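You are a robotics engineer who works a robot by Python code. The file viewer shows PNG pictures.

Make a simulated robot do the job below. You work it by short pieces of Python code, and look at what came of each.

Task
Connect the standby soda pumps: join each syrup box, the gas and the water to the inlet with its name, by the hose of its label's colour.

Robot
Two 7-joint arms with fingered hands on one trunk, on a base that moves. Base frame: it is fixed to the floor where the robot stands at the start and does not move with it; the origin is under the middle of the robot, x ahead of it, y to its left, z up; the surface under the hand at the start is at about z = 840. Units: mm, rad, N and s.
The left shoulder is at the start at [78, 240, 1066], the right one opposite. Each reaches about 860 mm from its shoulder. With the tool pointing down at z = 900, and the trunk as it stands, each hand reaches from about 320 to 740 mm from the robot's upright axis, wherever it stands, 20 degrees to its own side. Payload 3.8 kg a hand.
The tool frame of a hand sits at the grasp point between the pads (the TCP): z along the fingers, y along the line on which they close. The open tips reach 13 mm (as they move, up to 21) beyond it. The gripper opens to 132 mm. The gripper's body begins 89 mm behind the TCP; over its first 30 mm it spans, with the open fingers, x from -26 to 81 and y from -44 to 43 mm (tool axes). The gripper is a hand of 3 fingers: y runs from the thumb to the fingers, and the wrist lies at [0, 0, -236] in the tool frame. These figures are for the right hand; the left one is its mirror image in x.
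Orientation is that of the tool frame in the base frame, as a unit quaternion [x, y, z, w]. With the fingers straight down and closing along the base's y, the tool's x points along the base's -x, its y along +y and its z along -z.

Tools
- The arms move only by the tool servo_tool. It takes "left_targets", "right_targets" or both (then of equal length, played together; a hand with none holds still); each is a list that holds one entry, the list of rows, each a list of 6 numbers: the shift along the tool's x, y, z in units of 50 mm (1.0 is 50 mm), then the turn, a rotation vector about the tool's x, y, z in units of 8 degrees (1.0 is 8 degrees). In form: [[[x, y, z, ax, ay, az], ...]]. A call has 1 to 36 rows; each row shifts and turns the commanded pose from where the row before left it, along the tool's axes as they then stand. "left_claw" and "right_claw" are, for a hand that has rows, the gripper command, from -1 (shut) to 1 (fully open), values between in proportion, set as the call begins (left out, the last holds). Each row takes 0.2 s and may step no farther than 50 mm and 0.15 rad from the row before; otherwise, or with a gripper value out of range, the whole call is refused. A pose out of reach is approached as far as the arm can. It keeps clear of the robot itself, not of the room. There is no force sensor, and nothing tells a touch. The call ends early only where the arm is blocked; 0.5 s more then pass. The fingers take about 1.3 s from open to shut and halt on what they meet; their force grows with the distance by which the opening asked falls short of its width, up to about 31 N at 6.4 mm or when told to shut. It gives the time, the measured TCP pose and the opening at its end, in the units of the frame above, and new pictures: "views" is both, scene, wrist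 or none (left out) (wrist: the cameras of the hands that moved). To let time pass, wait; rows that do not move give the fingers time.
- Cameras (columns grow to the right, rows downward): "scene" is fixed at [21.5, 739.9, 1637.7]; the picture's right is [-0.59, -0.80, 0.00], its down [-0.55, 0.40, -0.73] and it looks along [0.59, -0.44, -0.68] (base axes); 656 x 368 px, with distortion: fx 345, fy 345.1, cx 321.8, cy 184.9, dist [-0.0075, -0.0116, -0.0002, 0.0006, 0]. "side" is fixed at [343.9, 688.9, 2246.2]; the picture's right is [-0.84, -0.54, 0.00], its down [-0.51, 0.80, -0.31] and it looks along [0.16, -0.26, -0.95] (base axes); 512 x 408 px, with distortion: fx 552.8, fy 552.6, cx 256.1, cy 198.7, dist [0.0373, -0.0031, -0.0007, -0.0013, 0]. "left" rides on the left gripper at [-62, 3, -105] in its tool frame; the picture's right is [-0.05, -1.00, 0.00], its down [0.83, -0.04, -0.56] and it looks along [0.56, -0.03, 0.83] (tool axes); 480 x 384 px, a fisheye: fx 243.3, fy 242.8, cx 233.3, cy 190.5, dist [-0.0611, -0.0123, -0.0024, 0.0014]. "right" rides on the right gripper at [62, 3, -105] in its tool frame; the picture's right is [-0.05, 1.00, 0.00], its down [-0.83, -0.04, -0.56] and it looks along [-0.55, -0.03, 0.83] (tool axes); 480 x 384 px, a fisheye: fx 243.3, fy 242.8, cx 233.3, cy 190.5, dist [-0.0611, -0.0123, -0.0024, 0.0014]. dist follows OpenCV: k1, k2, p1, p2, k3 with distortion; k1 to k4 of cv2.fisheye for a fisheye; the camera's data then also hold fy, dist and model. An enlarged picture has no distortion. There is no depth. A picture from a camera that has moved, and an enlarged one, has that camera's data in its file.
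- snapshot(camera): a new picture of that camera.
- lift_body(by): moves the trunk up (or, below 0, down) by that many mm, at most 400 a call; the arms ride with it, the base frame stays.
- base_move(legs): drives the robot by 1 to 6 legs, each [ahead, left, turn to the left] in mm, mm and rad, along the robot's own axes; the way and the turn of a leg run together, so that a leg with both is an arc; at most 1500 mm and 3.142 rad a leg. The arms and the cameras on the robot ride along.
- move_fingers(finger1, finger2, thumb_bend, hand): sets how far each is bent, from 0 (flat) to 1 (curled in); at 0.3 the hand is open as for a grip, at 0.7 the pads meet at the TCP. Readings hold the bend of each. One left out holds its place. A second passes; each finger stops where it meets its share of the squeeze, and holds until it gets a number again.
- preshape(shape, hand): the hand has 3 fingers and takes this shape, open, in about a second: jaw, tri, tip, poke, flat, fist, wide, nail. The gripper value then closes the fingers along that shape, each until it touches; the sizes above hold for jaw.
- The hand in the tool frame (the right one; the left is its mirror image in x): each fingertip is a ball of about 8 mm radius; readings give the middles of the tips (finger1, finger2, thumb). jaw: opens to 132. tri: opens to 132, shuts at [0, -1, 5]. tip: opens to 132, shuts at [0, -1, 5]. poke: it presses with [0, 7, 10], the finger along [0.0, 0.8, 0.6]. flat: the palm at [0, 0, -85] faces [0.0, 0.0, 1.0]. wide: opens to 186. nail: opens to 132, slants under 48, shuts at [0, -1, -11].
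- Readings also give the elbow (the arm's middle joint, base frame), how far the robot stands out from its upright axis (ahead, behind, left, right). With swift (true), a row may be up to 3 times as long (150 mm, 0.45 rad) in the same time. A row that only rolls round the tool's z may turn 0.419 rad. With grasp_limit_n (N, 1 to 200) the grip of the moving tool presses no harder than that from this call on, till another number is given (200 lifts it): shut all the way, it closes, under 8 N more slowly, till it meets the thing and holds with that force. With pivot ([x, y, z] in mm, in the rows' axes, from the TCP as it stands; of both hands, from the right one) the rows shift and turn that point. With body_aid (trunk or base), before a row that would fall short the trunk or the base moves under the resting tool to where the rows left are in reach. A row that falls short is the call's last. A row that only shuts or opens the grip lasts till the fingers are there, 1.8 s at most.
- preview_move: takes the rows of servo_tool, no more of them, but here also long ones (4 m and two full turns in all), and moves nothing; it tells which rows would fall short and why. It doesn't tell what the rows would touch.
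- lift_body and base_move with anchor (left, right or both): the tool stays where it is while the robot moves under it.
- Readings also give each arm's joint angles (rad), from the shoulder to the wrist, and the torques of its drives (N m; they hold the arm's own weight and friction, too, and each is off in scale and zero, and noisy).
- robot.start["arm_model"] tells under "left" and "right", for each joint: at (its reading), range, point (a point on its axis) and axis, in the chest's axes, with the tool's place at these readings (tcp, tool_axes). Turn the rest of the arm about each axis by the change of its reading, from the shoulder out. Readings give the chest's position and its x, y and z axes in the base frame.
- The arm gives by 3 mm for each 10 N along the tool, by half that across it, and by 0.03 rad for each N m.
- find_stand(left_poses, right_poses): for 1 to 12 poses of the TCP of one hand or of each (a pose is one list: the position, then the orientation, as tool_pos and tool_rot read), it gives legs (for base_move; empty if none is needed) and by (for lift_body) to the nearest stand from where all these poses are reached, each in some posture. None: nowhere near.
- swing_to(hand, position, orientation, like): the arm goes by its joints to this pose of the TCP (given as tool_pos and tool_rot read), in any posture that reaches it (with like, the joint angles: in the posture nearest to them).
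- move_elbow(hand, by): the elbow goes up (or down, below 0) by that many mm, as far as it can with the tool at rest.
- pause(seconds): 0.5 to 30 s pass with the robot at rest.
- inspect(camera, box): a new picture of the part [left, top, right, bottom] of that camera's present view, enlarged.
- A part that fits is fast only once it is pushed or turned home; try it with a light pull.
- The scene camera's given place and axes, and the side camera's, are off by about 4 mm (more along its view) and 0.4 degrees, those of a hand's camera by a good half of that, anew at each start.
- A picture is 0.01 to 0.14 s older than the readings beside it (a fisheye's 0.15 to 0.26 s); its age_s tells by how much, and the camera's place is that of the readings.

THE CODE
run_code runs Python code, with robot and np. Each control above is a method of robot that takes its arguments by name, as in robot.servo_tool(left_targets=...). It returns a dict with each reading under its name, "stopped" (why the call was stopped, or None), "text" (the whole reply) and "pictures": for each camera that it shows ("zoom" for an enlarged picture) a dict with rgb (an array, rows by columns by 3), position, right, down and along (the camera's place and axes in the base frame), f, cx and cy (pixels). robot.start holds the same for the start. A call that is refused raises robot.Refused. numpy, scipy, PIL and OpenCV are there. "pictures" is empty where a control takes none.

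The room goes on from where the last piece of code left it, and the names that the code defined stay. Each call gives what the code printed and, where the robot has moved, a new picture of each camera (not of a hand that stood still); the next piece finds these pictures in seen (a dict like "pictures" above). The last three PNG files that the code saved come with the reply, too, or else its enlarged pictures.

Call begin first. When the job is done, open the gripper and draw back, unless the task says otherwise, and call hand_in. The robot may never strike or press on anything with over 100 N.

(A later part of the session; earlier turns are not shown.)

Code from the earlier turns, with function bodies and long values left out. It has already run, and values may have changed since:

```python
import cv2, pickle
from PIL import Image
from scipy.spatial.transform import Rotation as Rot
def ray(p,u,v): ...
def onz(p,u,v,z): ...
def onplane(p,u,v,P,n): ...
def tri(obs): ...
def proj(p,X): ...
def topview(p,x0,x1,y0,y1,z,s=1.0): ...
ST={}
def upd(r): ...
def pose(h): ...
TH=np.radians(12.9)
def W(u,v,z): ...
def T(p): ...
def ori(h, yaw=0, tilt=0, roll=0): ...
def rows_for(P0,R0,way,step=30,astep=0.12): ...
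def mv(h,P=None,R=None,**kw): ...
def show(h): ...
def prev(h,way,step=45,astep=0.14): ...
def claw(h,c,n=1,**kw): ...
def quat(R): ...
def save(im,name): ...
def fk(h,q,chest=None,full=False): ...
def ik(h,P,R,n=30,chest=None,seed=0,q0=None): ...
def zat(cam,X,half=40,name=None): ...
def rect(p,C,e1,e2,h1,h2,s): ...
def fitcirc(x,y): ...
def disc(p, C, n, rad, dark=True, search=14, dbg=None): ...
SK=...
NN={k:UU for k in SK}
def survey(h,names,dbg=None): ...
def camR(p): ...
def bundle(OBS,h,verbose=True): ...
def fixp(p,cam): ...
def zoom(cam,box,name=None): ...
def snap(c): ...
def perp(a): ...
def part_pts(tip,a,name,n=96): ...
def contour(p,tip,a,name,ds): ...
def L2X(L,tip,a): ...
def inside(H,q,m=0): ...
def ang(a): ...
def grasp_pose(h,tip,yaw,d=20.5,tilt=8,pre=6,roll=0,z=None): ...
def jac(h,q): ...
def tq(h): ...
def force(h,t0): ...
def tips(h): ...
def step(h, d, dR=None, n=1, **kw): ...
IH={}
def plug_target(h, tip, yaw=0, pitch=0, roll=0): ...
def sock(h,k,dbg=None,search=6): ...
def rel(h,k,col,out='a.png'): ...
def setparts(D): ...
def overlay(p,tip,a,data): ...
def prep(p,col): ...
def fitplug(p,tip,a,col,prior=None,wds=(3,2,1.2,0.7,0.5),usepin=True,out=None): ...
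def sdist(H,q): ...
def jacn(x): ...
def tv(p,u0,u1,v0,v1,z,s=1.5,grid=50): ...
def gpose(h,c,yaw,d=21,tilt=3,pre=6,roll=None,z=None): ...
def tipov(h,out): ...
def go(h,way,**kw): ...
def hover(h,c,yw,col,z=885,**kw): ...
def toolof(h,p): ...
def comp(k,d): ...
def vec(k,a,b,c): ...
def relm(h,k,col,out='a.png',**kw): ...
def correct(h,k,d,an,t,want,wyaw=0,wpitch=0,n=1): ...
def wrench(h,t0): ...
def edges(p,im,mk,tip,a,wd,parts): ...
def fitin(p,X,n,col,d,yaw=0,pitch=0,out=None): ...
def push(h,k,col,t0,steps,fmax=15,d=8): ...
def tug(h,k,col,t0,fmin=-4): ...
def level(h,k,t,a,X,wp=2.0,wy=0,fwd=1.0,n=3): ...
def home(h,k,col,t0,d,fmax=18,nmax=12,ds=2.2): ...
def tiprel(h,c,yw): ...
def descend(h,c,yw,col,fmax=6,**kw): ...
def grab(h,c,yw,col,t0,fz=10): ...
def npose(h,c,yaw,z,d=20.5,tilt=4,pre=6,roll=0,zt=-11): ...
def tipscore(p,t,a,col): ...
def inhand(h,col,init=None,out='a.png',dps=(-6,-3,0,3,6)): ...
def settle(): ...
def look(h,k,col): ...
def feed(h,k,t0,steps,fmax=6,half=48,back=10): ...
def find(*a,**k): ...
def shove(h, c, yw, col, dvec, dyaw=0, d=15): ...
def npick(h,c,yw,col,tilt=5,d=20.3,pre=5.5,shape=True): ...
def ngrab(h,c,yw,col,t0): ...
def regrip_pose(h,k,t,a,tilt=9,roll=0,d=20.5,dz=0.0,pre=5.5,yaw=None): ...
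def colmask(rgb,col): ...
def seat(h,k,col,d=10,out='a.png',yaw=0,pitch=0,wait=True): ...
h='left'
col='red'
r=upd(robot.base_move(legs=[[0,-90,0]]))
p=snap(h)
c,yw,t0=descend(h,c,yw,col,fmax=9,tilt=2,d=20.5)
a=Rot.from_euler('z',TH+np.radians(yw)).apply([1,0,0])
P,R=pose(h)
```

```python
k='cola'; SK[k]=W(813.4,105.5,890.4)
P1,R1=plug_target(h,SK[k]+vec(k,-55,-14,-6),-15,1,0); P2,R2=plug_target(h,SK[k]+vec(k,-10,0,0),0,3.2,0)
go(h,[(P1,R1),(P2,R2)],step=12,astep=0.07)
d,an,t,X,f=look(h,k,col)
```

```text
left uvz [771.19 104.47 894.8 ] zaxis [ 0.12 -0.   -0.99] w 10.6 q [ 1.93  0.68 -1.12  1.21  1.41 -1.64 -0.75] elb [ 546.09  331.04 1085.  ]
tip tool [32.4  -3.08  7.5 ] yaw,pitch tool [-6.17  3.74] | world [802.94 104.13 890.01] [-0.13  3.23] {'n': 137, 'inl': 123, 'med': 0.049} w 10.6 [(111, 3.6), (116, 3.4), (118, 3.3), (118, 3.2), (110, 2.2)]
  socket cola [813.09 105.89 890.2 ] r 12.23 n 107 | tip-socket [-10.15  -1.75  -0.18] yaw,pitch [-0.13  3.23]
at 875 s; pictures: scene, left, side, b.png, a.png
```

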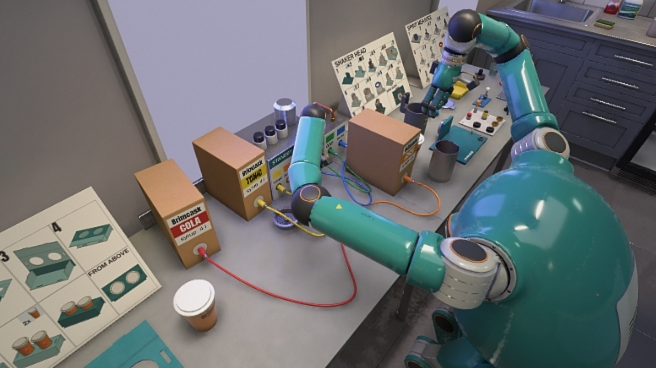

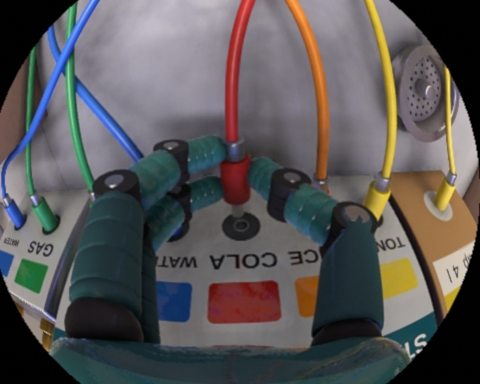

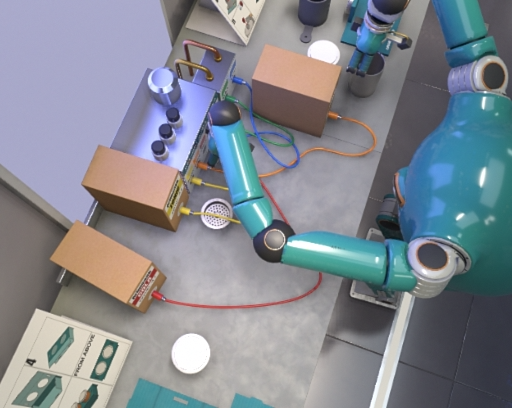

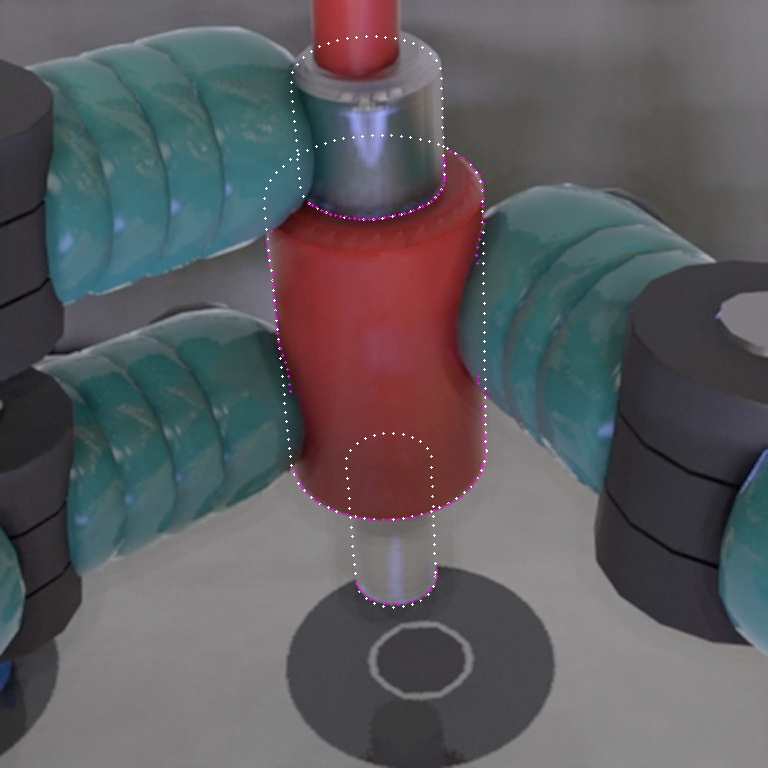

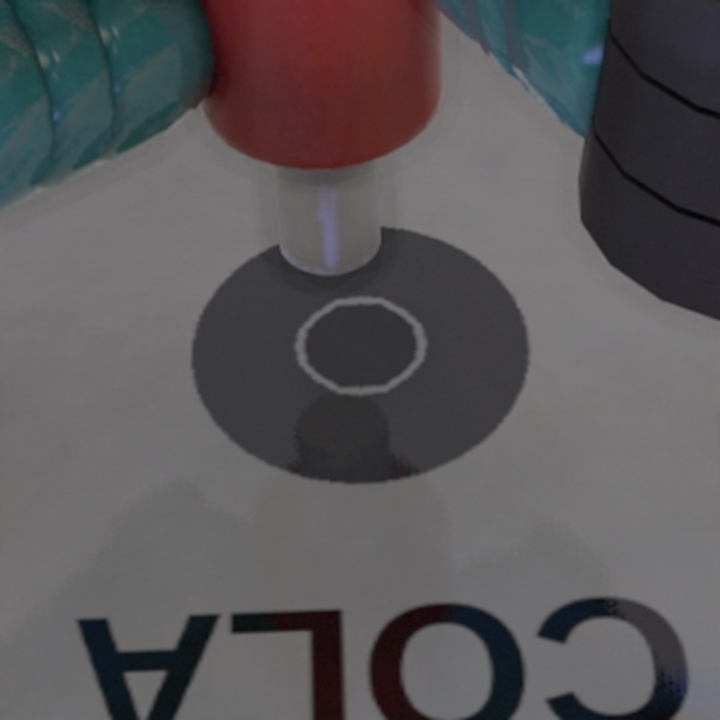

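```python
SK[k]=X.copy()
correct(h,k,d,an,t,(-3,0,0.2),wyaw=0,wpitch=3.2,n=2)
d,an,t,X,f=look(h,k,col); SK[k]=X.copy()
if abs(d[1])<1.6 and abs(d[2])<1.6:
    step(h,vec(k,-2-d[0],-d[1],0.1-d[2])); t0=tq(h)
    F=feed(h,k,t0,[(2,0,0),(2,0,0),(2,0,0.1),(2,0,0.1),(1.5,0,0.1),(1.2,0,0.1)],fmax=4.5)
    t,a,X=seat(h,k,col,7,pitch=3,out='c.png')
```

```text
tip tool [32.19 -3.12  7.33] yaw,pitch tool [-6.27  4.02] | world [810.08 106.77 890.9 ] [-0.14  2.92] {'n': 150, 'inl': 125, 'med': 0.051} w 10.6 [(125, 3.4), (128, 3.1), (129, 3.0), (130, 2.9), (125, 2.3)]
  socket cola [812.95 105.52 890.11] r 12.21 n 105 | tip-socket [-2.86  1.25  0.79] yaw,pitch [-0.14  2.92]
[779.72 104.57 893.3 ] F [ 0.37 -0.16  0.52] w 10.6
[781.83 106.14 894.  ] F [ 0.94 -0.78 -0.07] w 10.7
[783.87 104.74 894.2 ] F [ 1.55 -1.23  0.32] w 10.7
[784.64 106.31 895.2 ] F [ 2.96 -0.9   0.6 ] w 10.7
[787.01 105.46 895.1 ] F [ 2.38 -1.32  0.63] w 10.7
[787.2  105.42 895.3 ] F [ 3.34 -1.34  0.84] w 10.7
seat cola X [813.02 104.81 890.75] (12.19, 79) DEPTH,yaw,pitch,off [ 7.5   1.62  4.01 -0.04  0.04] {'n': 127, 'inl': 106} [(7.5, 4.0, 106), (7.5, 4.0, 106), (7.5, 4.0, 106), (7.5, 4.0, 105), (7.5, 4.0, 105), (7.5, 4.0, 105)]
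   fingertips rel. body centre (in,left,up) [[-19.1, -11.2, -1.6], [4.6, -11.6, 2.3], [-4.0, 15.3, 1.9]]
at 880 s; pictures: scene, left, side, b.png, a.png, c.png
```

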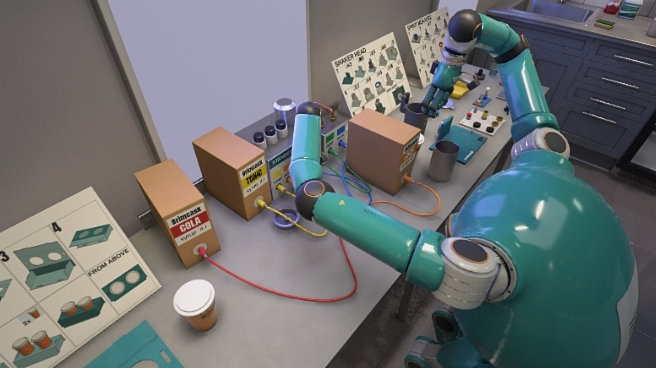

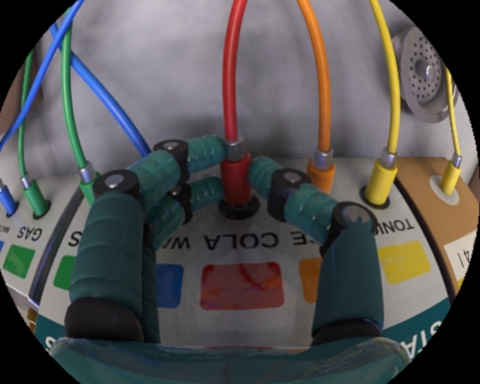

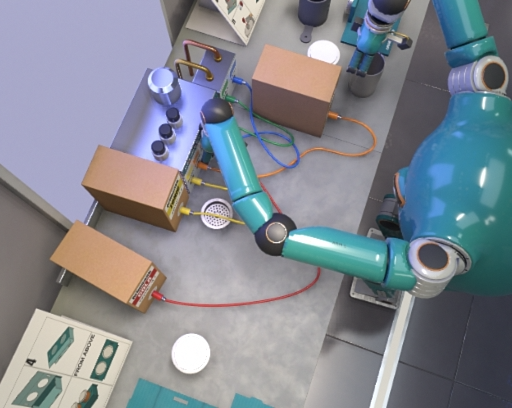

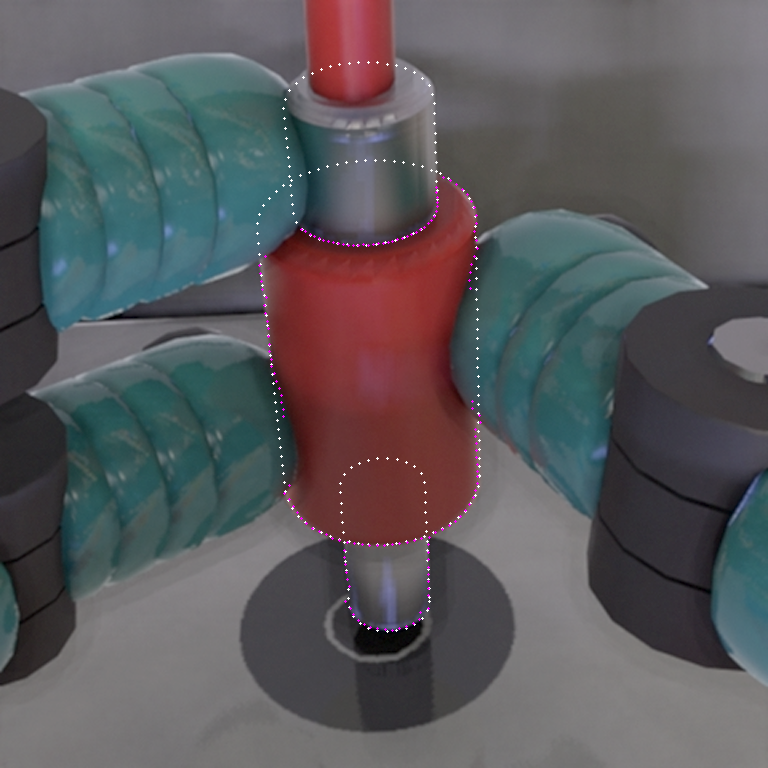

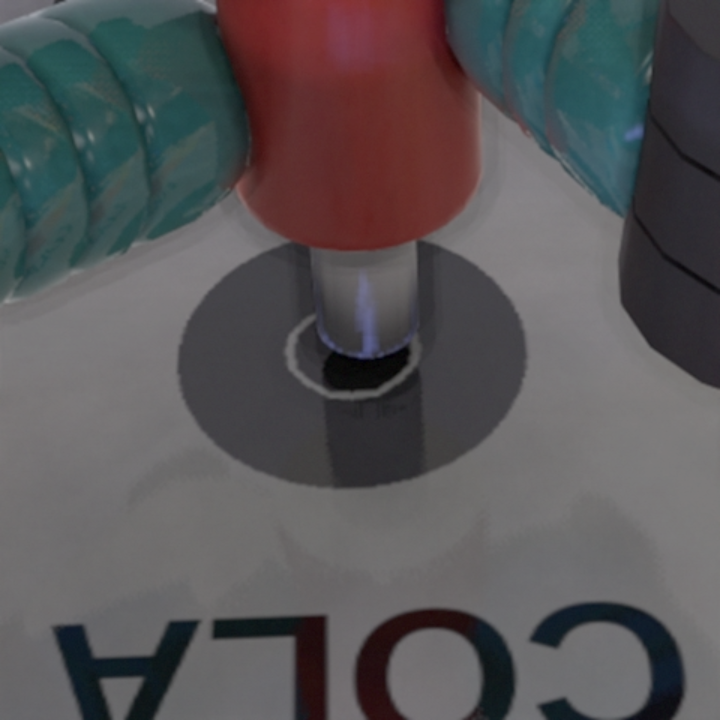

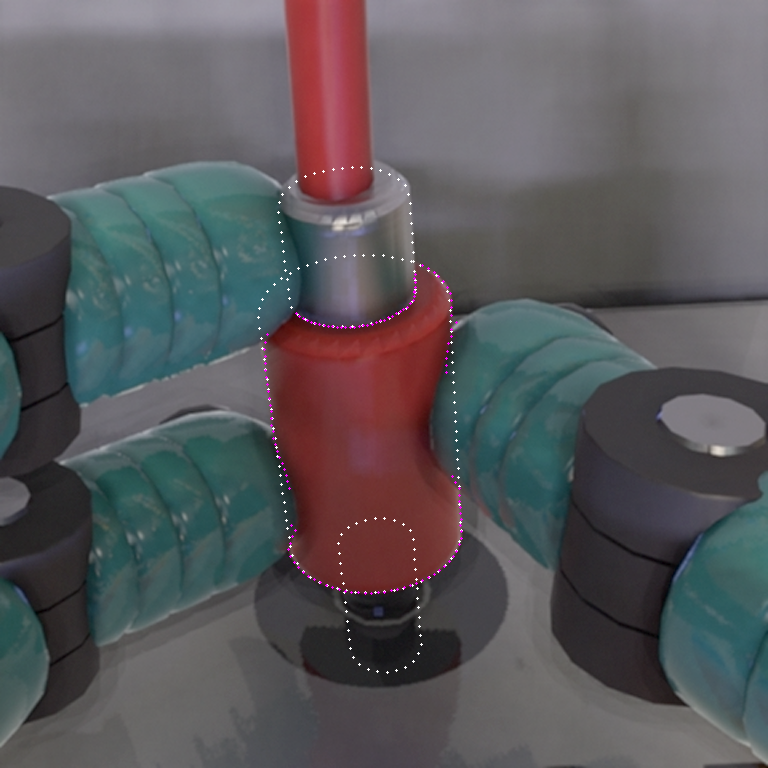

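```python
claw(h,-0.67,3,grasp_limit_n=200)
t,a,X=seat(h,k,col,7,pitch=4,out='b.png')
regrip_pose(h,k,t,a,tilt=11.5,roll=0,yaw=0,dz=-1.5)
t,a,X=seat(h,k,col,7,pitch=4)
```

```text
seat cola X [813.23 105.69 891.98] (12.17, 89) DEPTH,yaw,pitch,off [7.6  0.59 5.02 0.08 0.05] {'n': 161, 'inl': 141} [(7.6, 5.0, 140), (7.6, 5.0, 142), (7.6, 5.0, 140), (7.6, 5.1, 142), (7.6, 5.0, 142), (7.6, 5.0, 140)]
   fingertips rel. body centre (in,left,up) [[-17.5, -18.8, -0.8], [5.5, -20.6, 0.8], [-2.0, 19.3, 1.4]]
regrip move [-3.01 -0.21 -3.54] [-1.05 -4.48  0.85]
seat cola X [812.33 105.11 889.37] (12.27, 88) DEPTH,yaw,pitch,off [ 7.63  0.45  4.73  0.08 -0.02] {'n': 162, 'inl': 153} [(7.6, 4.7, 153), (7.6, 4.7, 153), (7.6, 4.8, 154), (7.6, 4.7, 153), (7.6, 4.7, 153), (7.6, 4.7, 152)]
   fingertips rel. body centre (in,left,up) [[-19.7, -19.3, -4.2], [2.1, -21.5, 0.1], [-4.7, 18.9, -1.5]]
at 884 s; pictures: scene, left, side, b.png, a.png
```

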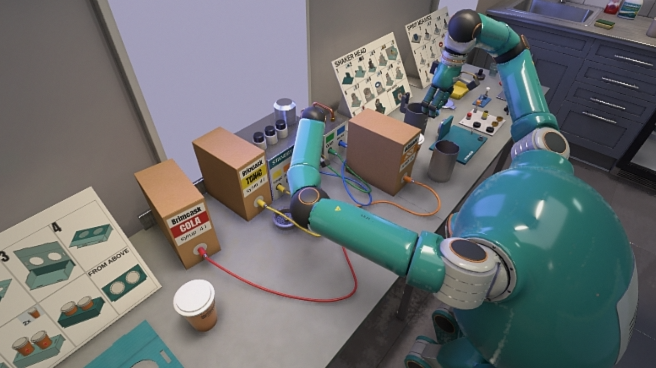

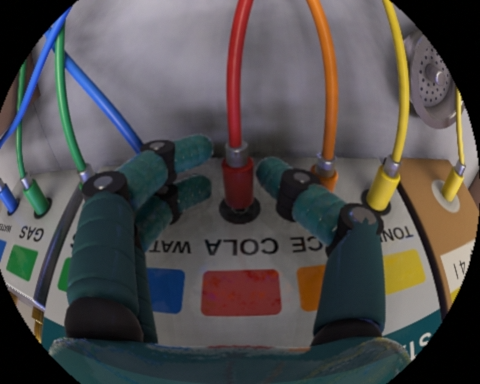

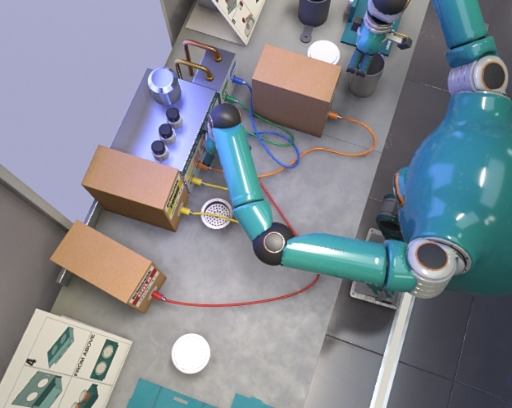

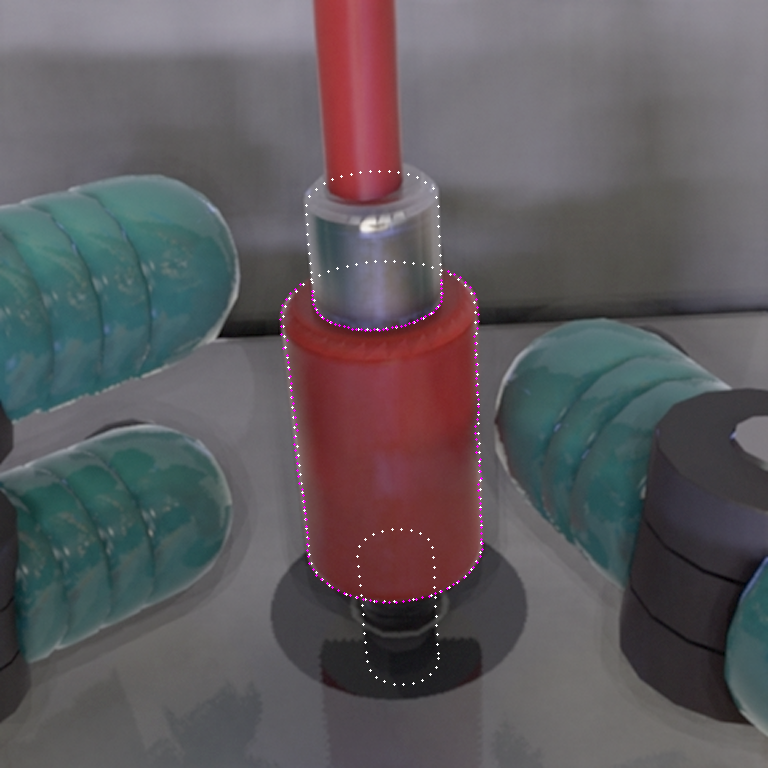

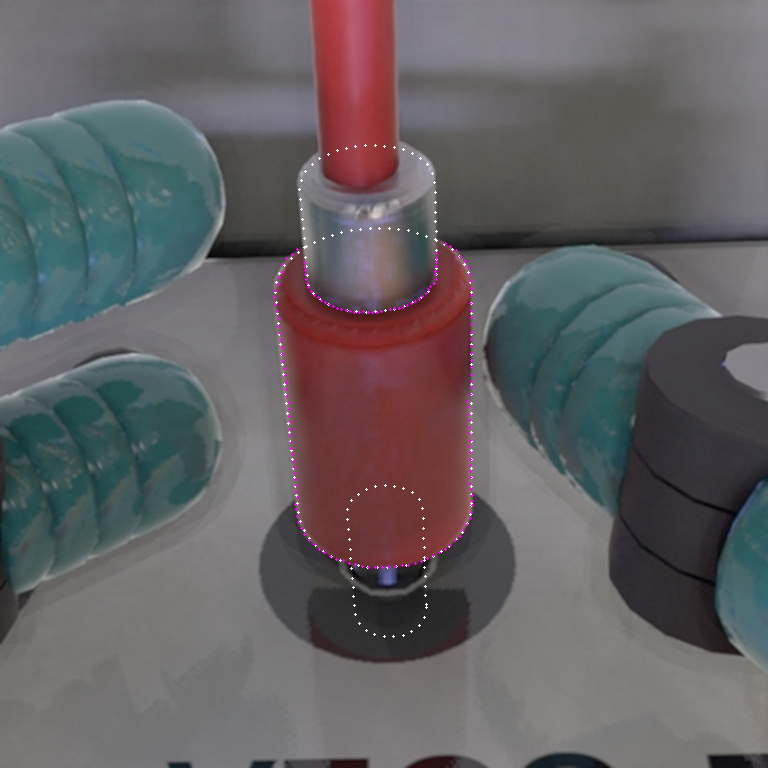

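```python
step(h,vec(k,0.3,0.6,0))
t0=tq(h); claw(h,-1,3,grasp_limit_n=200); print(ST['left_gripper_width'],comp(k,W(*force(h,t0))))
t,a,X=seat(h,k,col,7,pitch=4,out='b.png')
level(h,k,t,a,X,wp=2.0,fwd=1.0); print(comp(k,W(*force(h,t0))))
t,a,X=home(h,k,col,t0,13,fmax=14.5,nmax=9)
```

```text
9.0 [-0.15 -0.73  3.53]
seat cola X [813.23 105.79 891.23] (12.17, 89) DEPTH,yaw,pitch,off [ 7.93  2.84 -0.15 -0.13  0.11] {'n': 147, 'inl': 116} [(7.9, -0.2, 113), (8.9, 3.5, 86), (8.9, 3.4, 83), (7.9, -0.1, 111), (7.9, -0.2, 114), (8.9, 3.4, 84)]
   fingertips rel. body centre (in,left,up) [[-18.5, -5.9, -7.5], [3.9, -11.4, -3.9], [-5.2, 13.7, -3.4]]
level [ 1.07  1.31 -1.  ] [ 2.84 -0.15]
[ 1.27 -0.81  2.19]
[786.13 108.33 889.1 ] F [ 3.71 -1.41  3.16] w 9.5
[788.55 107.26 889.4 ] F [ 5.98 -1.31  3.14] w 9.8
[788.84 107.2  888.4 ] F [ 7.68 -1.59  3.89] w 9.9
[792.21 107.55 889.  ] F [ 6.29 -1.26  3.13] w 9.9
[793.02 106.65 888.2 ] F [ 7.6  -1.58  2.52] w 9.8
[793.24 106.7  888.3 ] F [10.34 -1.28  3.58] w 9.8
[793.56 106.73 888.1 ] F [14.1  -2.05  2.97] w 9.9
[792.86 107.71 887.6 ] F [15.86 -1.52  4.62] w 10.7
seat cola X [812.07 106.21 891.76] (12.31, 59) DEPTH,yaw,pitch,off [14.26  0.97  1.84 -0.06  0.04] {'n': 150, 'inl': 125} [(14.2, 1.8, 125), (14.3, 1.8, 125), (14.3, 1.8, 124), (14.3, 1.8, 125), (14.3, 1.8, 126), (14.3, 1.8, 126)]
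   fingertips rel. body centre (in,left,up) [[-18.3, -5.1, -8.3], [5.1, -10.7, -4.5], [-3.4, 13.2, -6.0]]
at 892 s; pictures: scene, left, side, b.png, a.png
```

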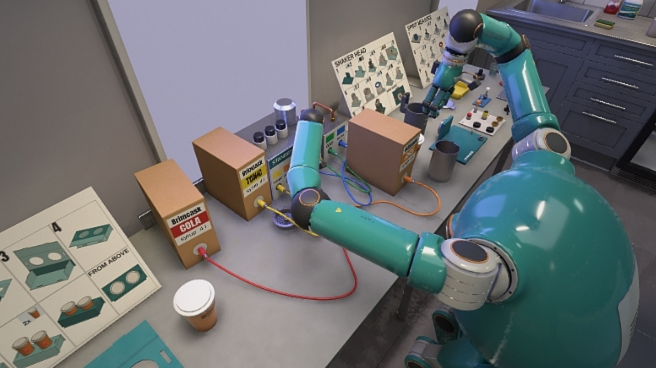

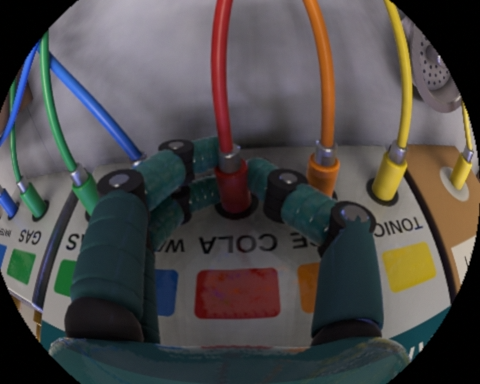

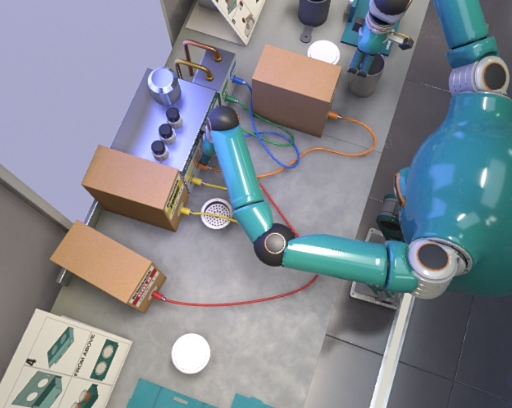

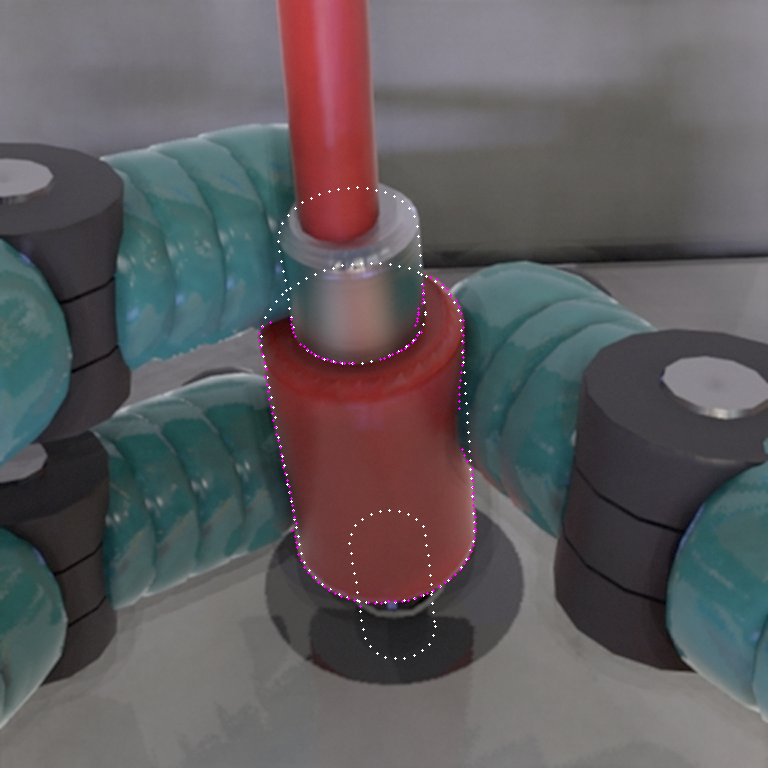

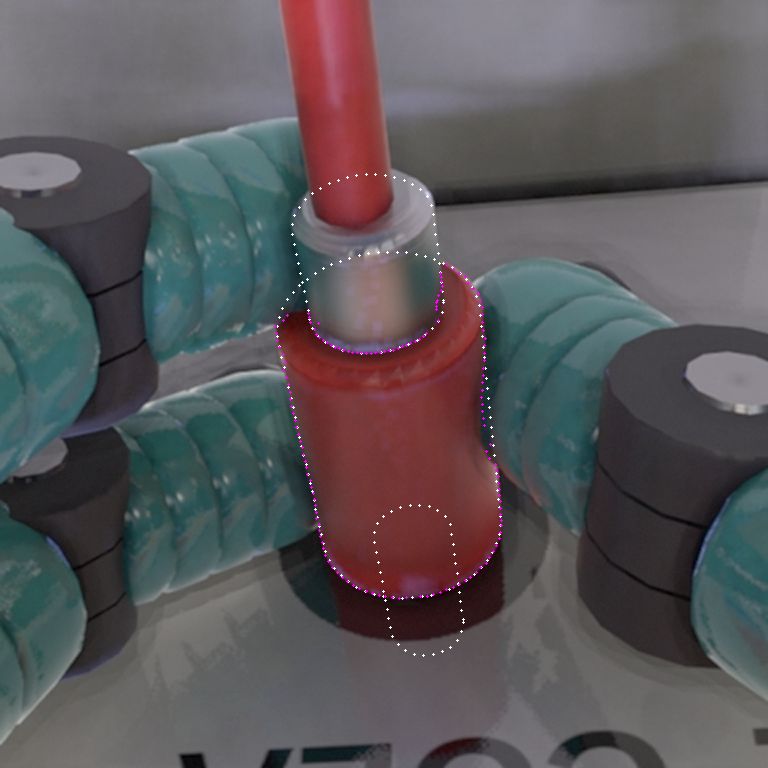

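```python
for s_ in [4,3,2,2,1.5,1.5,1.5,1.5]:
    step(h,vec(k,-s_,0,0)); F=comp(k,W(*force(h,t0))); print('  tug',T(pose(h)[0]),F)
    if F[0]<-4: break
seat(h,k,col,13,out='b.png')
step(h,vec(k,2,0,1.0)); claw(h,-0.69,3); print(ST['left_gripper_width'],comp(k,W(*force(h,t0))))
step(h,vec(k,-3,0,14),n=2); print(comp(k,W(*force(h,t0))))
step(h,vec(k,-6,0,26),n=2)
t,a,X=seat(h,k,col,13)
```

```text
tug [792.54 107.68 887.7 ] [10.48 -1.94  3.33]
  tug [793.38 107.29 888.5 ] [ 5.61 -1.36  1.49]
  tug [793.2  107.43 888.7 ] [ 2.53 -0.67  2.69]
  tug [793.11 107.45 888.6 ] [-0.04 -0.37  1.36]
  tug [792.58 108.29 889.3 ] [-2.56 -0.21  1.52]
  tug [792.26 108.26 889.5 ] [-5.96 -0.32  1.11]
seat cola X [812.21 106.63 889.71] (12.29, 67) DEPTH,yaw,pitch,off [14.4   0.58  0.54  0.04  0.09] {'n': 159, 'inl': 128} [(14.4, 0.5, 128), (14.4, 0.5, 128), (14.4, 0.5, 128), (14.4, 0.5, 128), (14.4, 0.5, 127), (14.4, 0.5, 127)]
   fingertips rel. body centre (in,left,up) [[-18.3, -4.1, -8.7], [2.8, -11.6, -4.1], [-5.3, 13.4, -5.7]]
19.2 [-0.57 -0.13  1.87]
[-1.01  0.7   3.38]
seat cola X [813.02 105.43 891.23] (12.19, 89) DEPTH,yaw,pitch,off [14.43  0.18  1.89  0.09  0.03] {'n': 160, 'inl': 137} [(14.4, 1.9, 139), (14.4, 1.9, 145), (14.4, 1.9, 138), (14.4, 1.9, 136), (14.4, 1.9, 138), (14.4, 1.9, 139)]
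   fingertips rel. body centre (in,left,up) [[-30.8, -13.5, 31.8], [-7.7, -16.7, 36.2], [-15.5, 21.6, 35.8]]
at 899 s; pictures: scene, left, side, b.png, a.png
```

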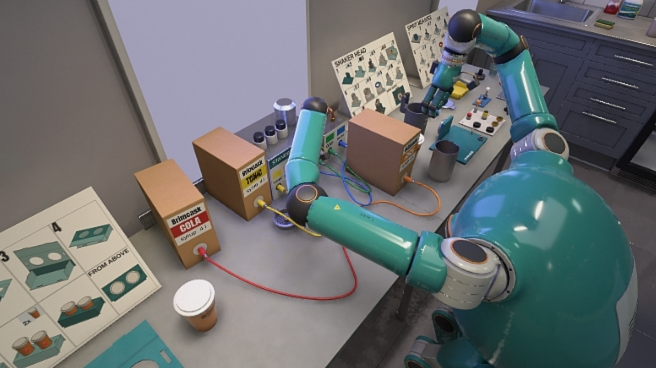

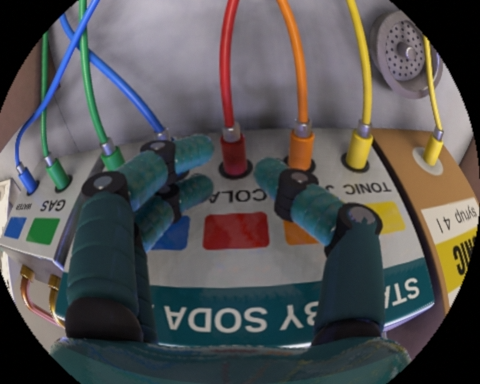

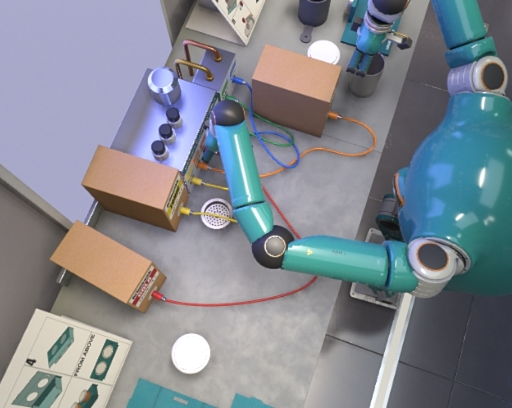

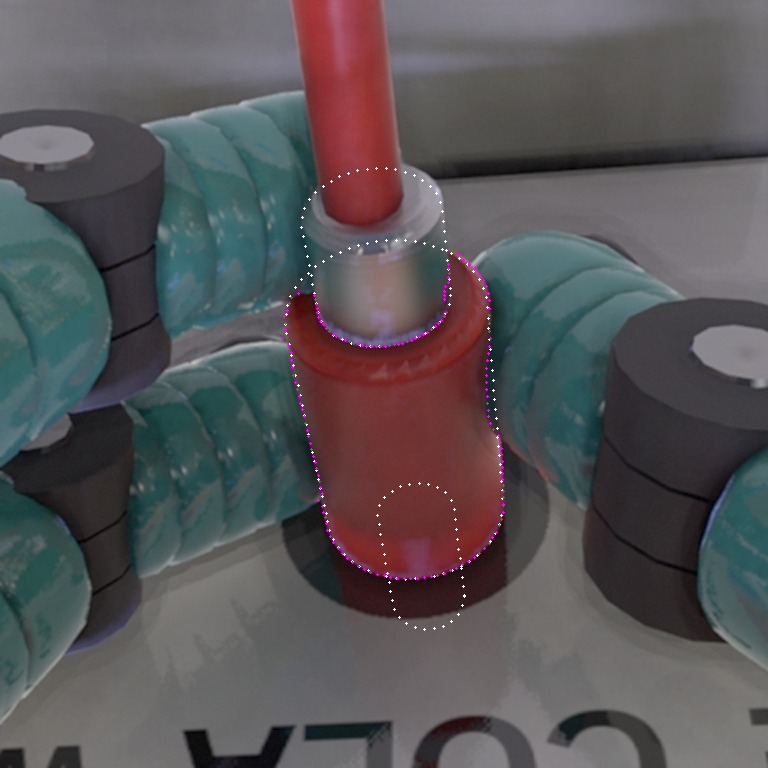

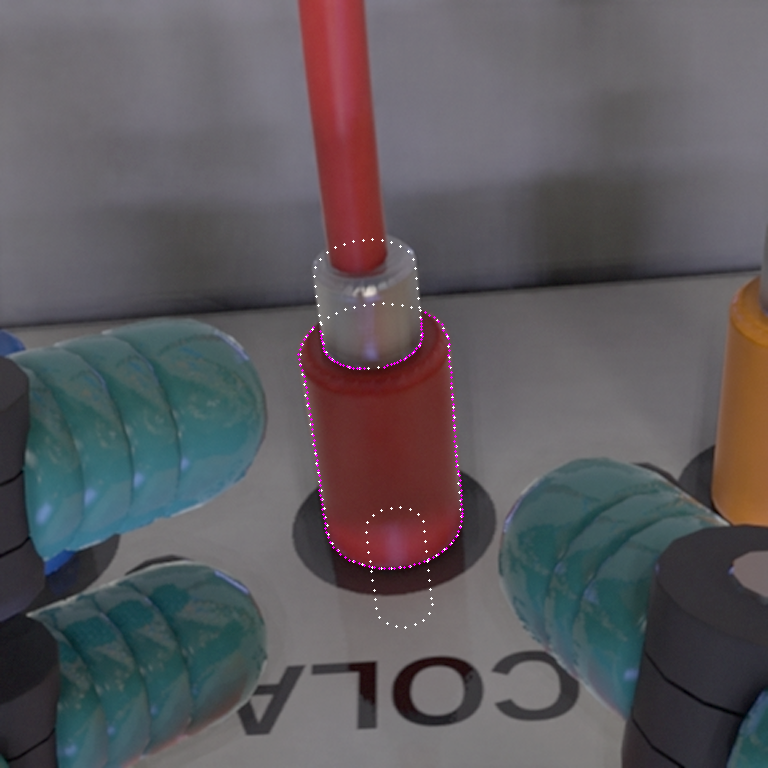

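```python
mv(h,W(775,70,1000),ori(h,0,8,0),step=20); settle()
SK['water']=W(813.2,60.2,890.4); SK['gas']=W(813.2,14.9,890.4)
ims=[]
for k_,c_ in [('Btonic','yellow'),('tonic','yellow'),('juice','orange'),('cola','red'),('water','blue'),('gas','green'),('sgas','green'),('swater','blue')]:
    try:
        seat(h,k_,c_,13,out='t.png',wait=False); im=np.array(Image.open('t.png'))[:,:,:3]; ims.append(cv2.resize(im[134:634,134:634],(380,380)))
    except Exception as ex: print(k_,'failed',ex); ims.append(np.zeros((380,380,3),np.uint8))
save(np.vstack([np.hstack(ims[:4]),np.hstack(ims[4:])]),'a.png')
save(cv2.resize(snap(h)['rgb'],None,fx=2.5,fy=2.5,interpolation=cv2.INTER_CUBIC),'b.png')
```

```text
left uvz [ 775.17   68.57 1000.7 ] zaxis [ 0.14  0.   -0.99] w 19.5 q [ 2.15  0.56 -1.08  0.99  1.46 -1.79 -0.69] elb [ 542.11  273.37 1144.6 ]
seat Btonic X [812.78 282.43 889.82] (19.14, 68) DEPTH,yaw,pitch,off [13.3  -0.69  0.13  0.08  0.07] {'n': 169, 'inl': 106} [(13.2, -0.4, 110), (13.2, -0.4, 102), (13.3, -0.1, 107), (13.2, -0.5, 109), (13.4, 0.6, 101), (13.4, 0.4, 106)]
   fingertips rel. body centre (in,left,up) [[-38.6, -231.3, 103.8], [-14.9, -231.8, 105.9], [-27.3, -194.6, 106.6]]
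seat tonic X [814.78 197.45 888.73] (12.06, 86) DEPTH,yaw,pitch,off [14.08 -2.15  2.33 -0.1   0.05] {'n': 159, 'inl': 104} [(14.1, 2.4, 109), (14.1, 2.4, 106), (14.1, 2.3, 105), (16.5, 2.4, 85), (14.1, 2.3, 104), (14.1, 2.3, 105)]
   fingertips rel. body centre (in,left,up) [[-37.3, -147.4, 105.4], [-13.7, -147.4, 107.5], [-26.7, -110.5, 108.2]]
seat juice X [814.64 151.67 888.82] (12.08, 90) DEPTH,yaw,pitch,off [13.96 -1.34  2.76  0.05  0.12] {'n': 161, 'inl': 126} [(14.0, 2.8, 130), (14.0, 2.8, 126), (13.9, 2.7, 129), (17.6, 8.7, 96), (14.0, 2.8, 129), (14.0, 2.7, 130)]
   fingertips rel. body centre (in,left,up) [[-37.1, -101.6, 105.4], [-13.4, -101.6, 107.5], [-26.4, -64.7, 108.2]]
seat cola X [814.44 106.02 888.86] (12.04, 90) DEPTH,yaw,pitch,off [14.5  -0.81  3.19  0.1   0.08] {'n': 160, 'inl': 127} [(14.5, 3.1, 128), (14.5, 3.2, 127), (14.5, 3.2, 126), (17.1, 3.2, 92), (14.5, 3.1, 128), (14.5, 3.2, 125)]
   fingertips rel. body centre (in,left,up) [[-37.4, -55.8, 105.4], [-13.8, -55.8, 107.5], [-26.8, -18.9, 108.2]]
seat water X [814.17  60.47 889.28] (12.1, 90) DEPTH,yaw,pitch,off [14.07  0.99  6.31 -0.11  0.07] {'n': 151, 'inl': 124} [(14.1, 6.4, 132), (14.1, 6.3, 131), (14.1, 6.4, 128), (14.1, 6.4, 130), (14.1, 6.4, 124), (14.1, 6.4, 127)]
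   fingertips rel. body centre (in,left,up) [[-36.8, -9.7, 105.8], [-13.1, -9.7, 107.8], [-26.1, 27.2, 108.5]]
seat gas X [814.11  14.82 889.09] (12.1, 64) DEPTH,yaw,pitch,off [14.41  0.54  4.56  0.09  0.06] {'n': 162, 'inl': 137} [(14.4, 4.6, 138), (14.4, 4.6, 139), (14.4, 4.5, 136), (14.4, 4.6, 138), (14.4, 4.6, 138), (14.4, 4.6, 137)]
   fingertips rel. body centre (in,left,up) [[-37.0, 35.7, 105.5], [-13.4, 35.7, 107.6], [-26.4, 72.6, 108.3]]
seat sgas X [813.79 -58.05 889.27] (12.04, 87) DEPTH,yaw,pitch,off [14.11  0.6   3.03  0.1   0.07] {'n': 167, 'inl': 107} [(14.1, 3.1, 106), (14.1, 3.1, 100), (14.0, 2.9, 101), (16.7, 4.1, 96), (14.2, 3.3, 106), (14.0, 2.9, 101)]
   fingertips rel. body centre (in,left,up) [[-36.4, 108.5, 105.0], [-12.7, 108.5, 107.1], [-25.7, 145.5, 107.8]]
seat swater X [ 813.31 -118.48  889.71] (12.09, 79) DEPTH,yaw,pitch,off [14.75  6.32  7.88 -0.29  0.06] {'n': 154, 'inl': 111} [(14.8, 7.9, 96), (14.8, 7.8, 106), (14.7, 7.9, 108), (16.5, 5.9, 91), (16.6, 7.5, 88), (16.6, 7.6, 87)]
   fingertips rel. body centre (in,left,up) [[-36.7, 170.6, 105.6], [-13.1, 170.6, 107.7], [-26.1, 207.5, 108.4]]
at 901 s; pictures: scene, left, side, t.png, a.png, b.png
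```

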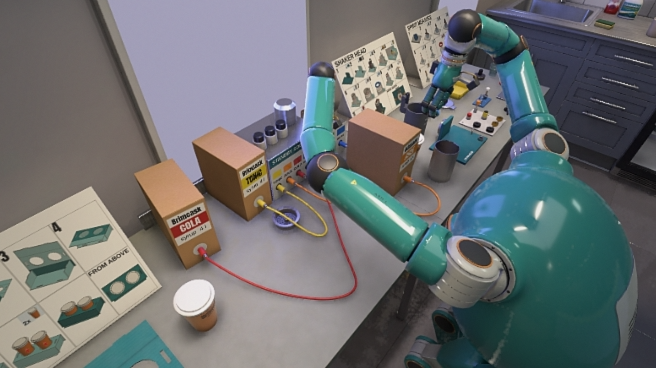

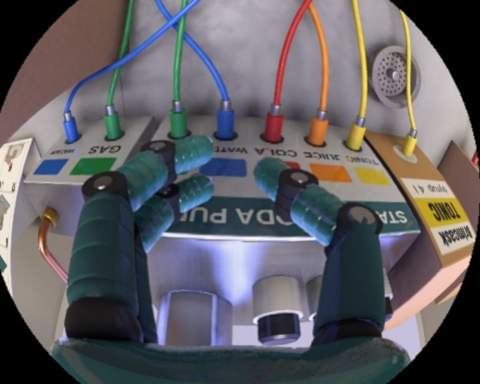

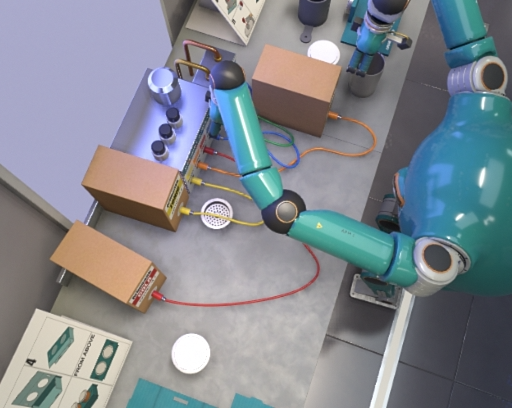

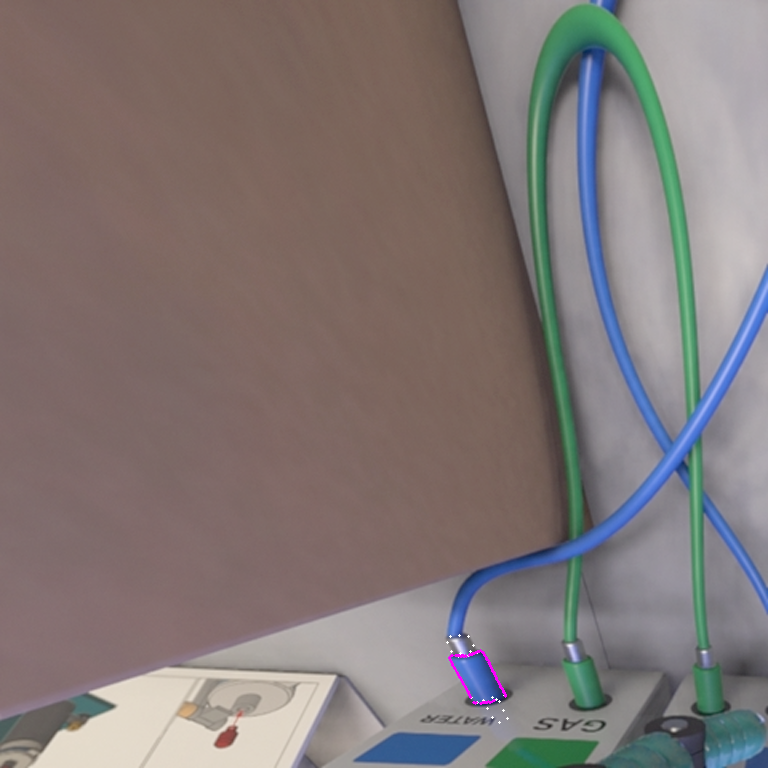

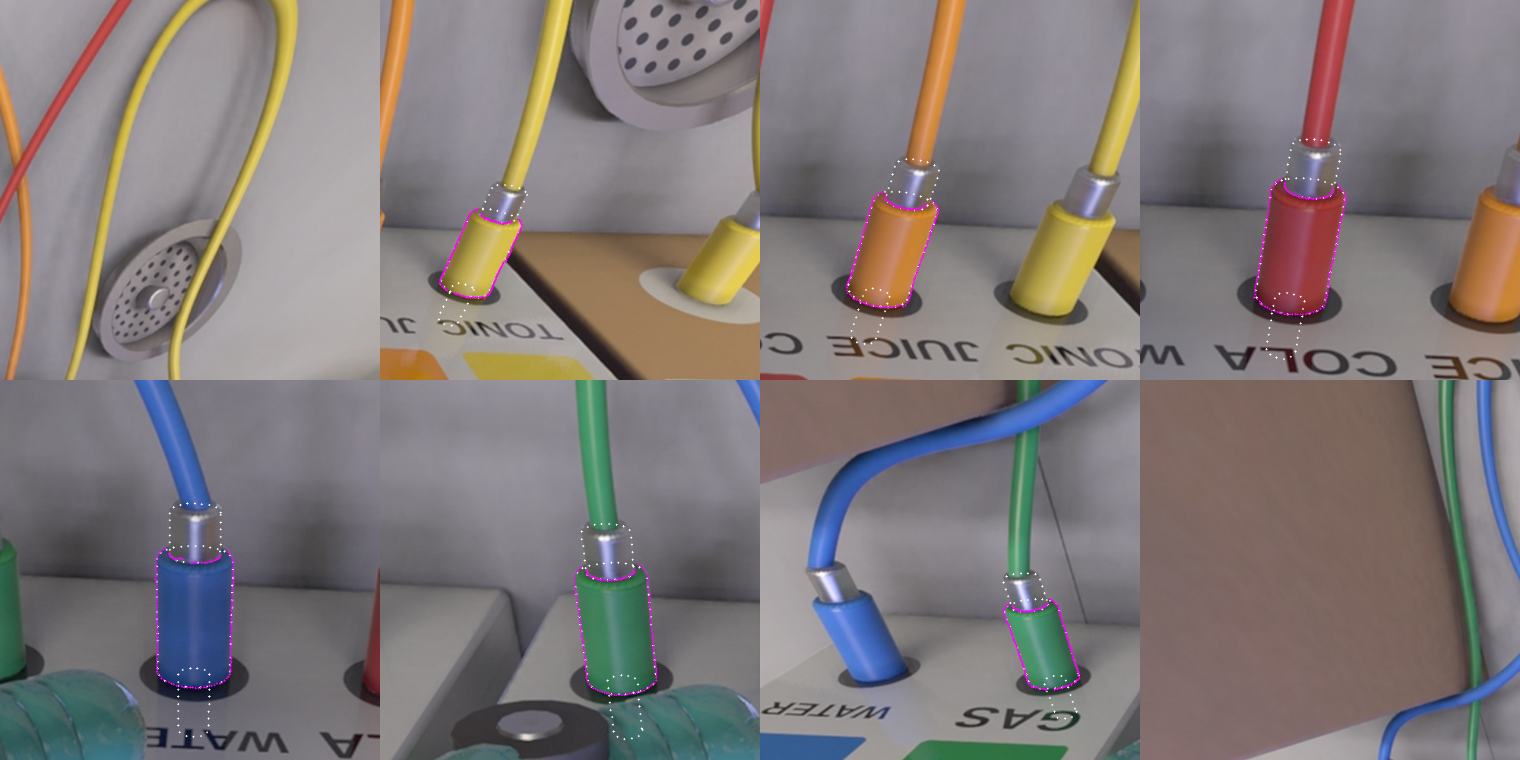

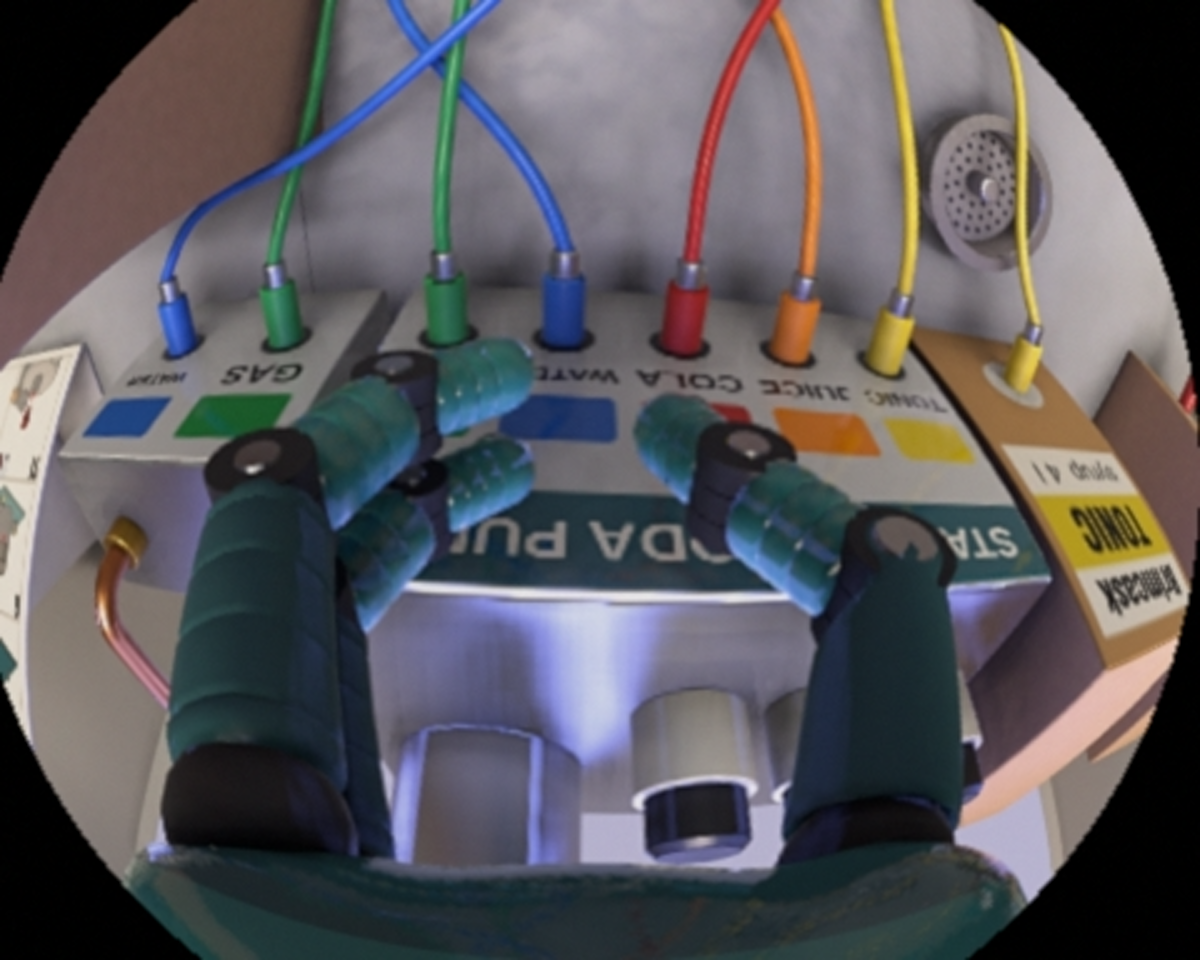

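```python
z1=zat(h,SK['swater']-15*NN['swater'],28)['rgb']
mv(h,W(765,180,1000),ori(h,0,8,0),step=25,quiet=True); mv(h,W(772,282,935),ori(h,0,12,0),step=20)
seat(h,'Btonic','yellow',13,out='b.png')
seat('right','Bjuice','orange',13,out='c.png',wait=False)
z2=zat('right',SK['Bjuice']-15*NN['Bjuice'],28)['rgb']
save(np.hstack([cv2.resize(z1,(600,600)),cv2.resize(z2,(600,600))]),'a.png')
```

```text
left uvz [772.3  279.54 933.4 ] zaxis [ 0.21  0.   -0.98] w 19.5 q [ 1.83  1.11 -1.03  1.45  1.45 -1.62 -0.83] elb [ 494.05  458.17 1104.3 ]
seat Btonic X [810.25 281.03 890.4 ] (19.56, 62) DEPTH,yaw,pitch,off [13.78  0.21  1.87  0.08  0.12] {'n': 159, 'inl': 159} [(13.8, 1.9, 159), (13.8, 1.9, 159), (13.8, 1.9, 159), (13.8, 1.9, 159), (13.8, 1.9, 159), (13.8, 1.9, 159)]
   fingertips rel. body centre (in,left,up) [[-36.8, -19.1, 35.8], [-13.3, -19.3, 39.5], [-26.0, 17.7, 39.3]]
seat Bjuice X [ 530.33 -100.58  889.42] (19.68, 76) DEPTH,yaw,pitch,off [14.    0.04 -0.66  0.17 -0.02] {'n': 159, 'inl': 125} [(14.0, -0.7, 125), (14.1, -0.2, 128), (14.1, -0.1, 120), (14.1, -0.1, 120), (14.0, -0.8, 124), (14.0, -0.3, 128)]
   fingertips rel. body centre (in,left,up) [[-31.3, -7.7, 251.6], [-7.4, -7.2, 254.0], [-20.6, -48.1, 252.7]]
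at 905 s; pictures: scene, left, side, b.png, c.png, a.png
```

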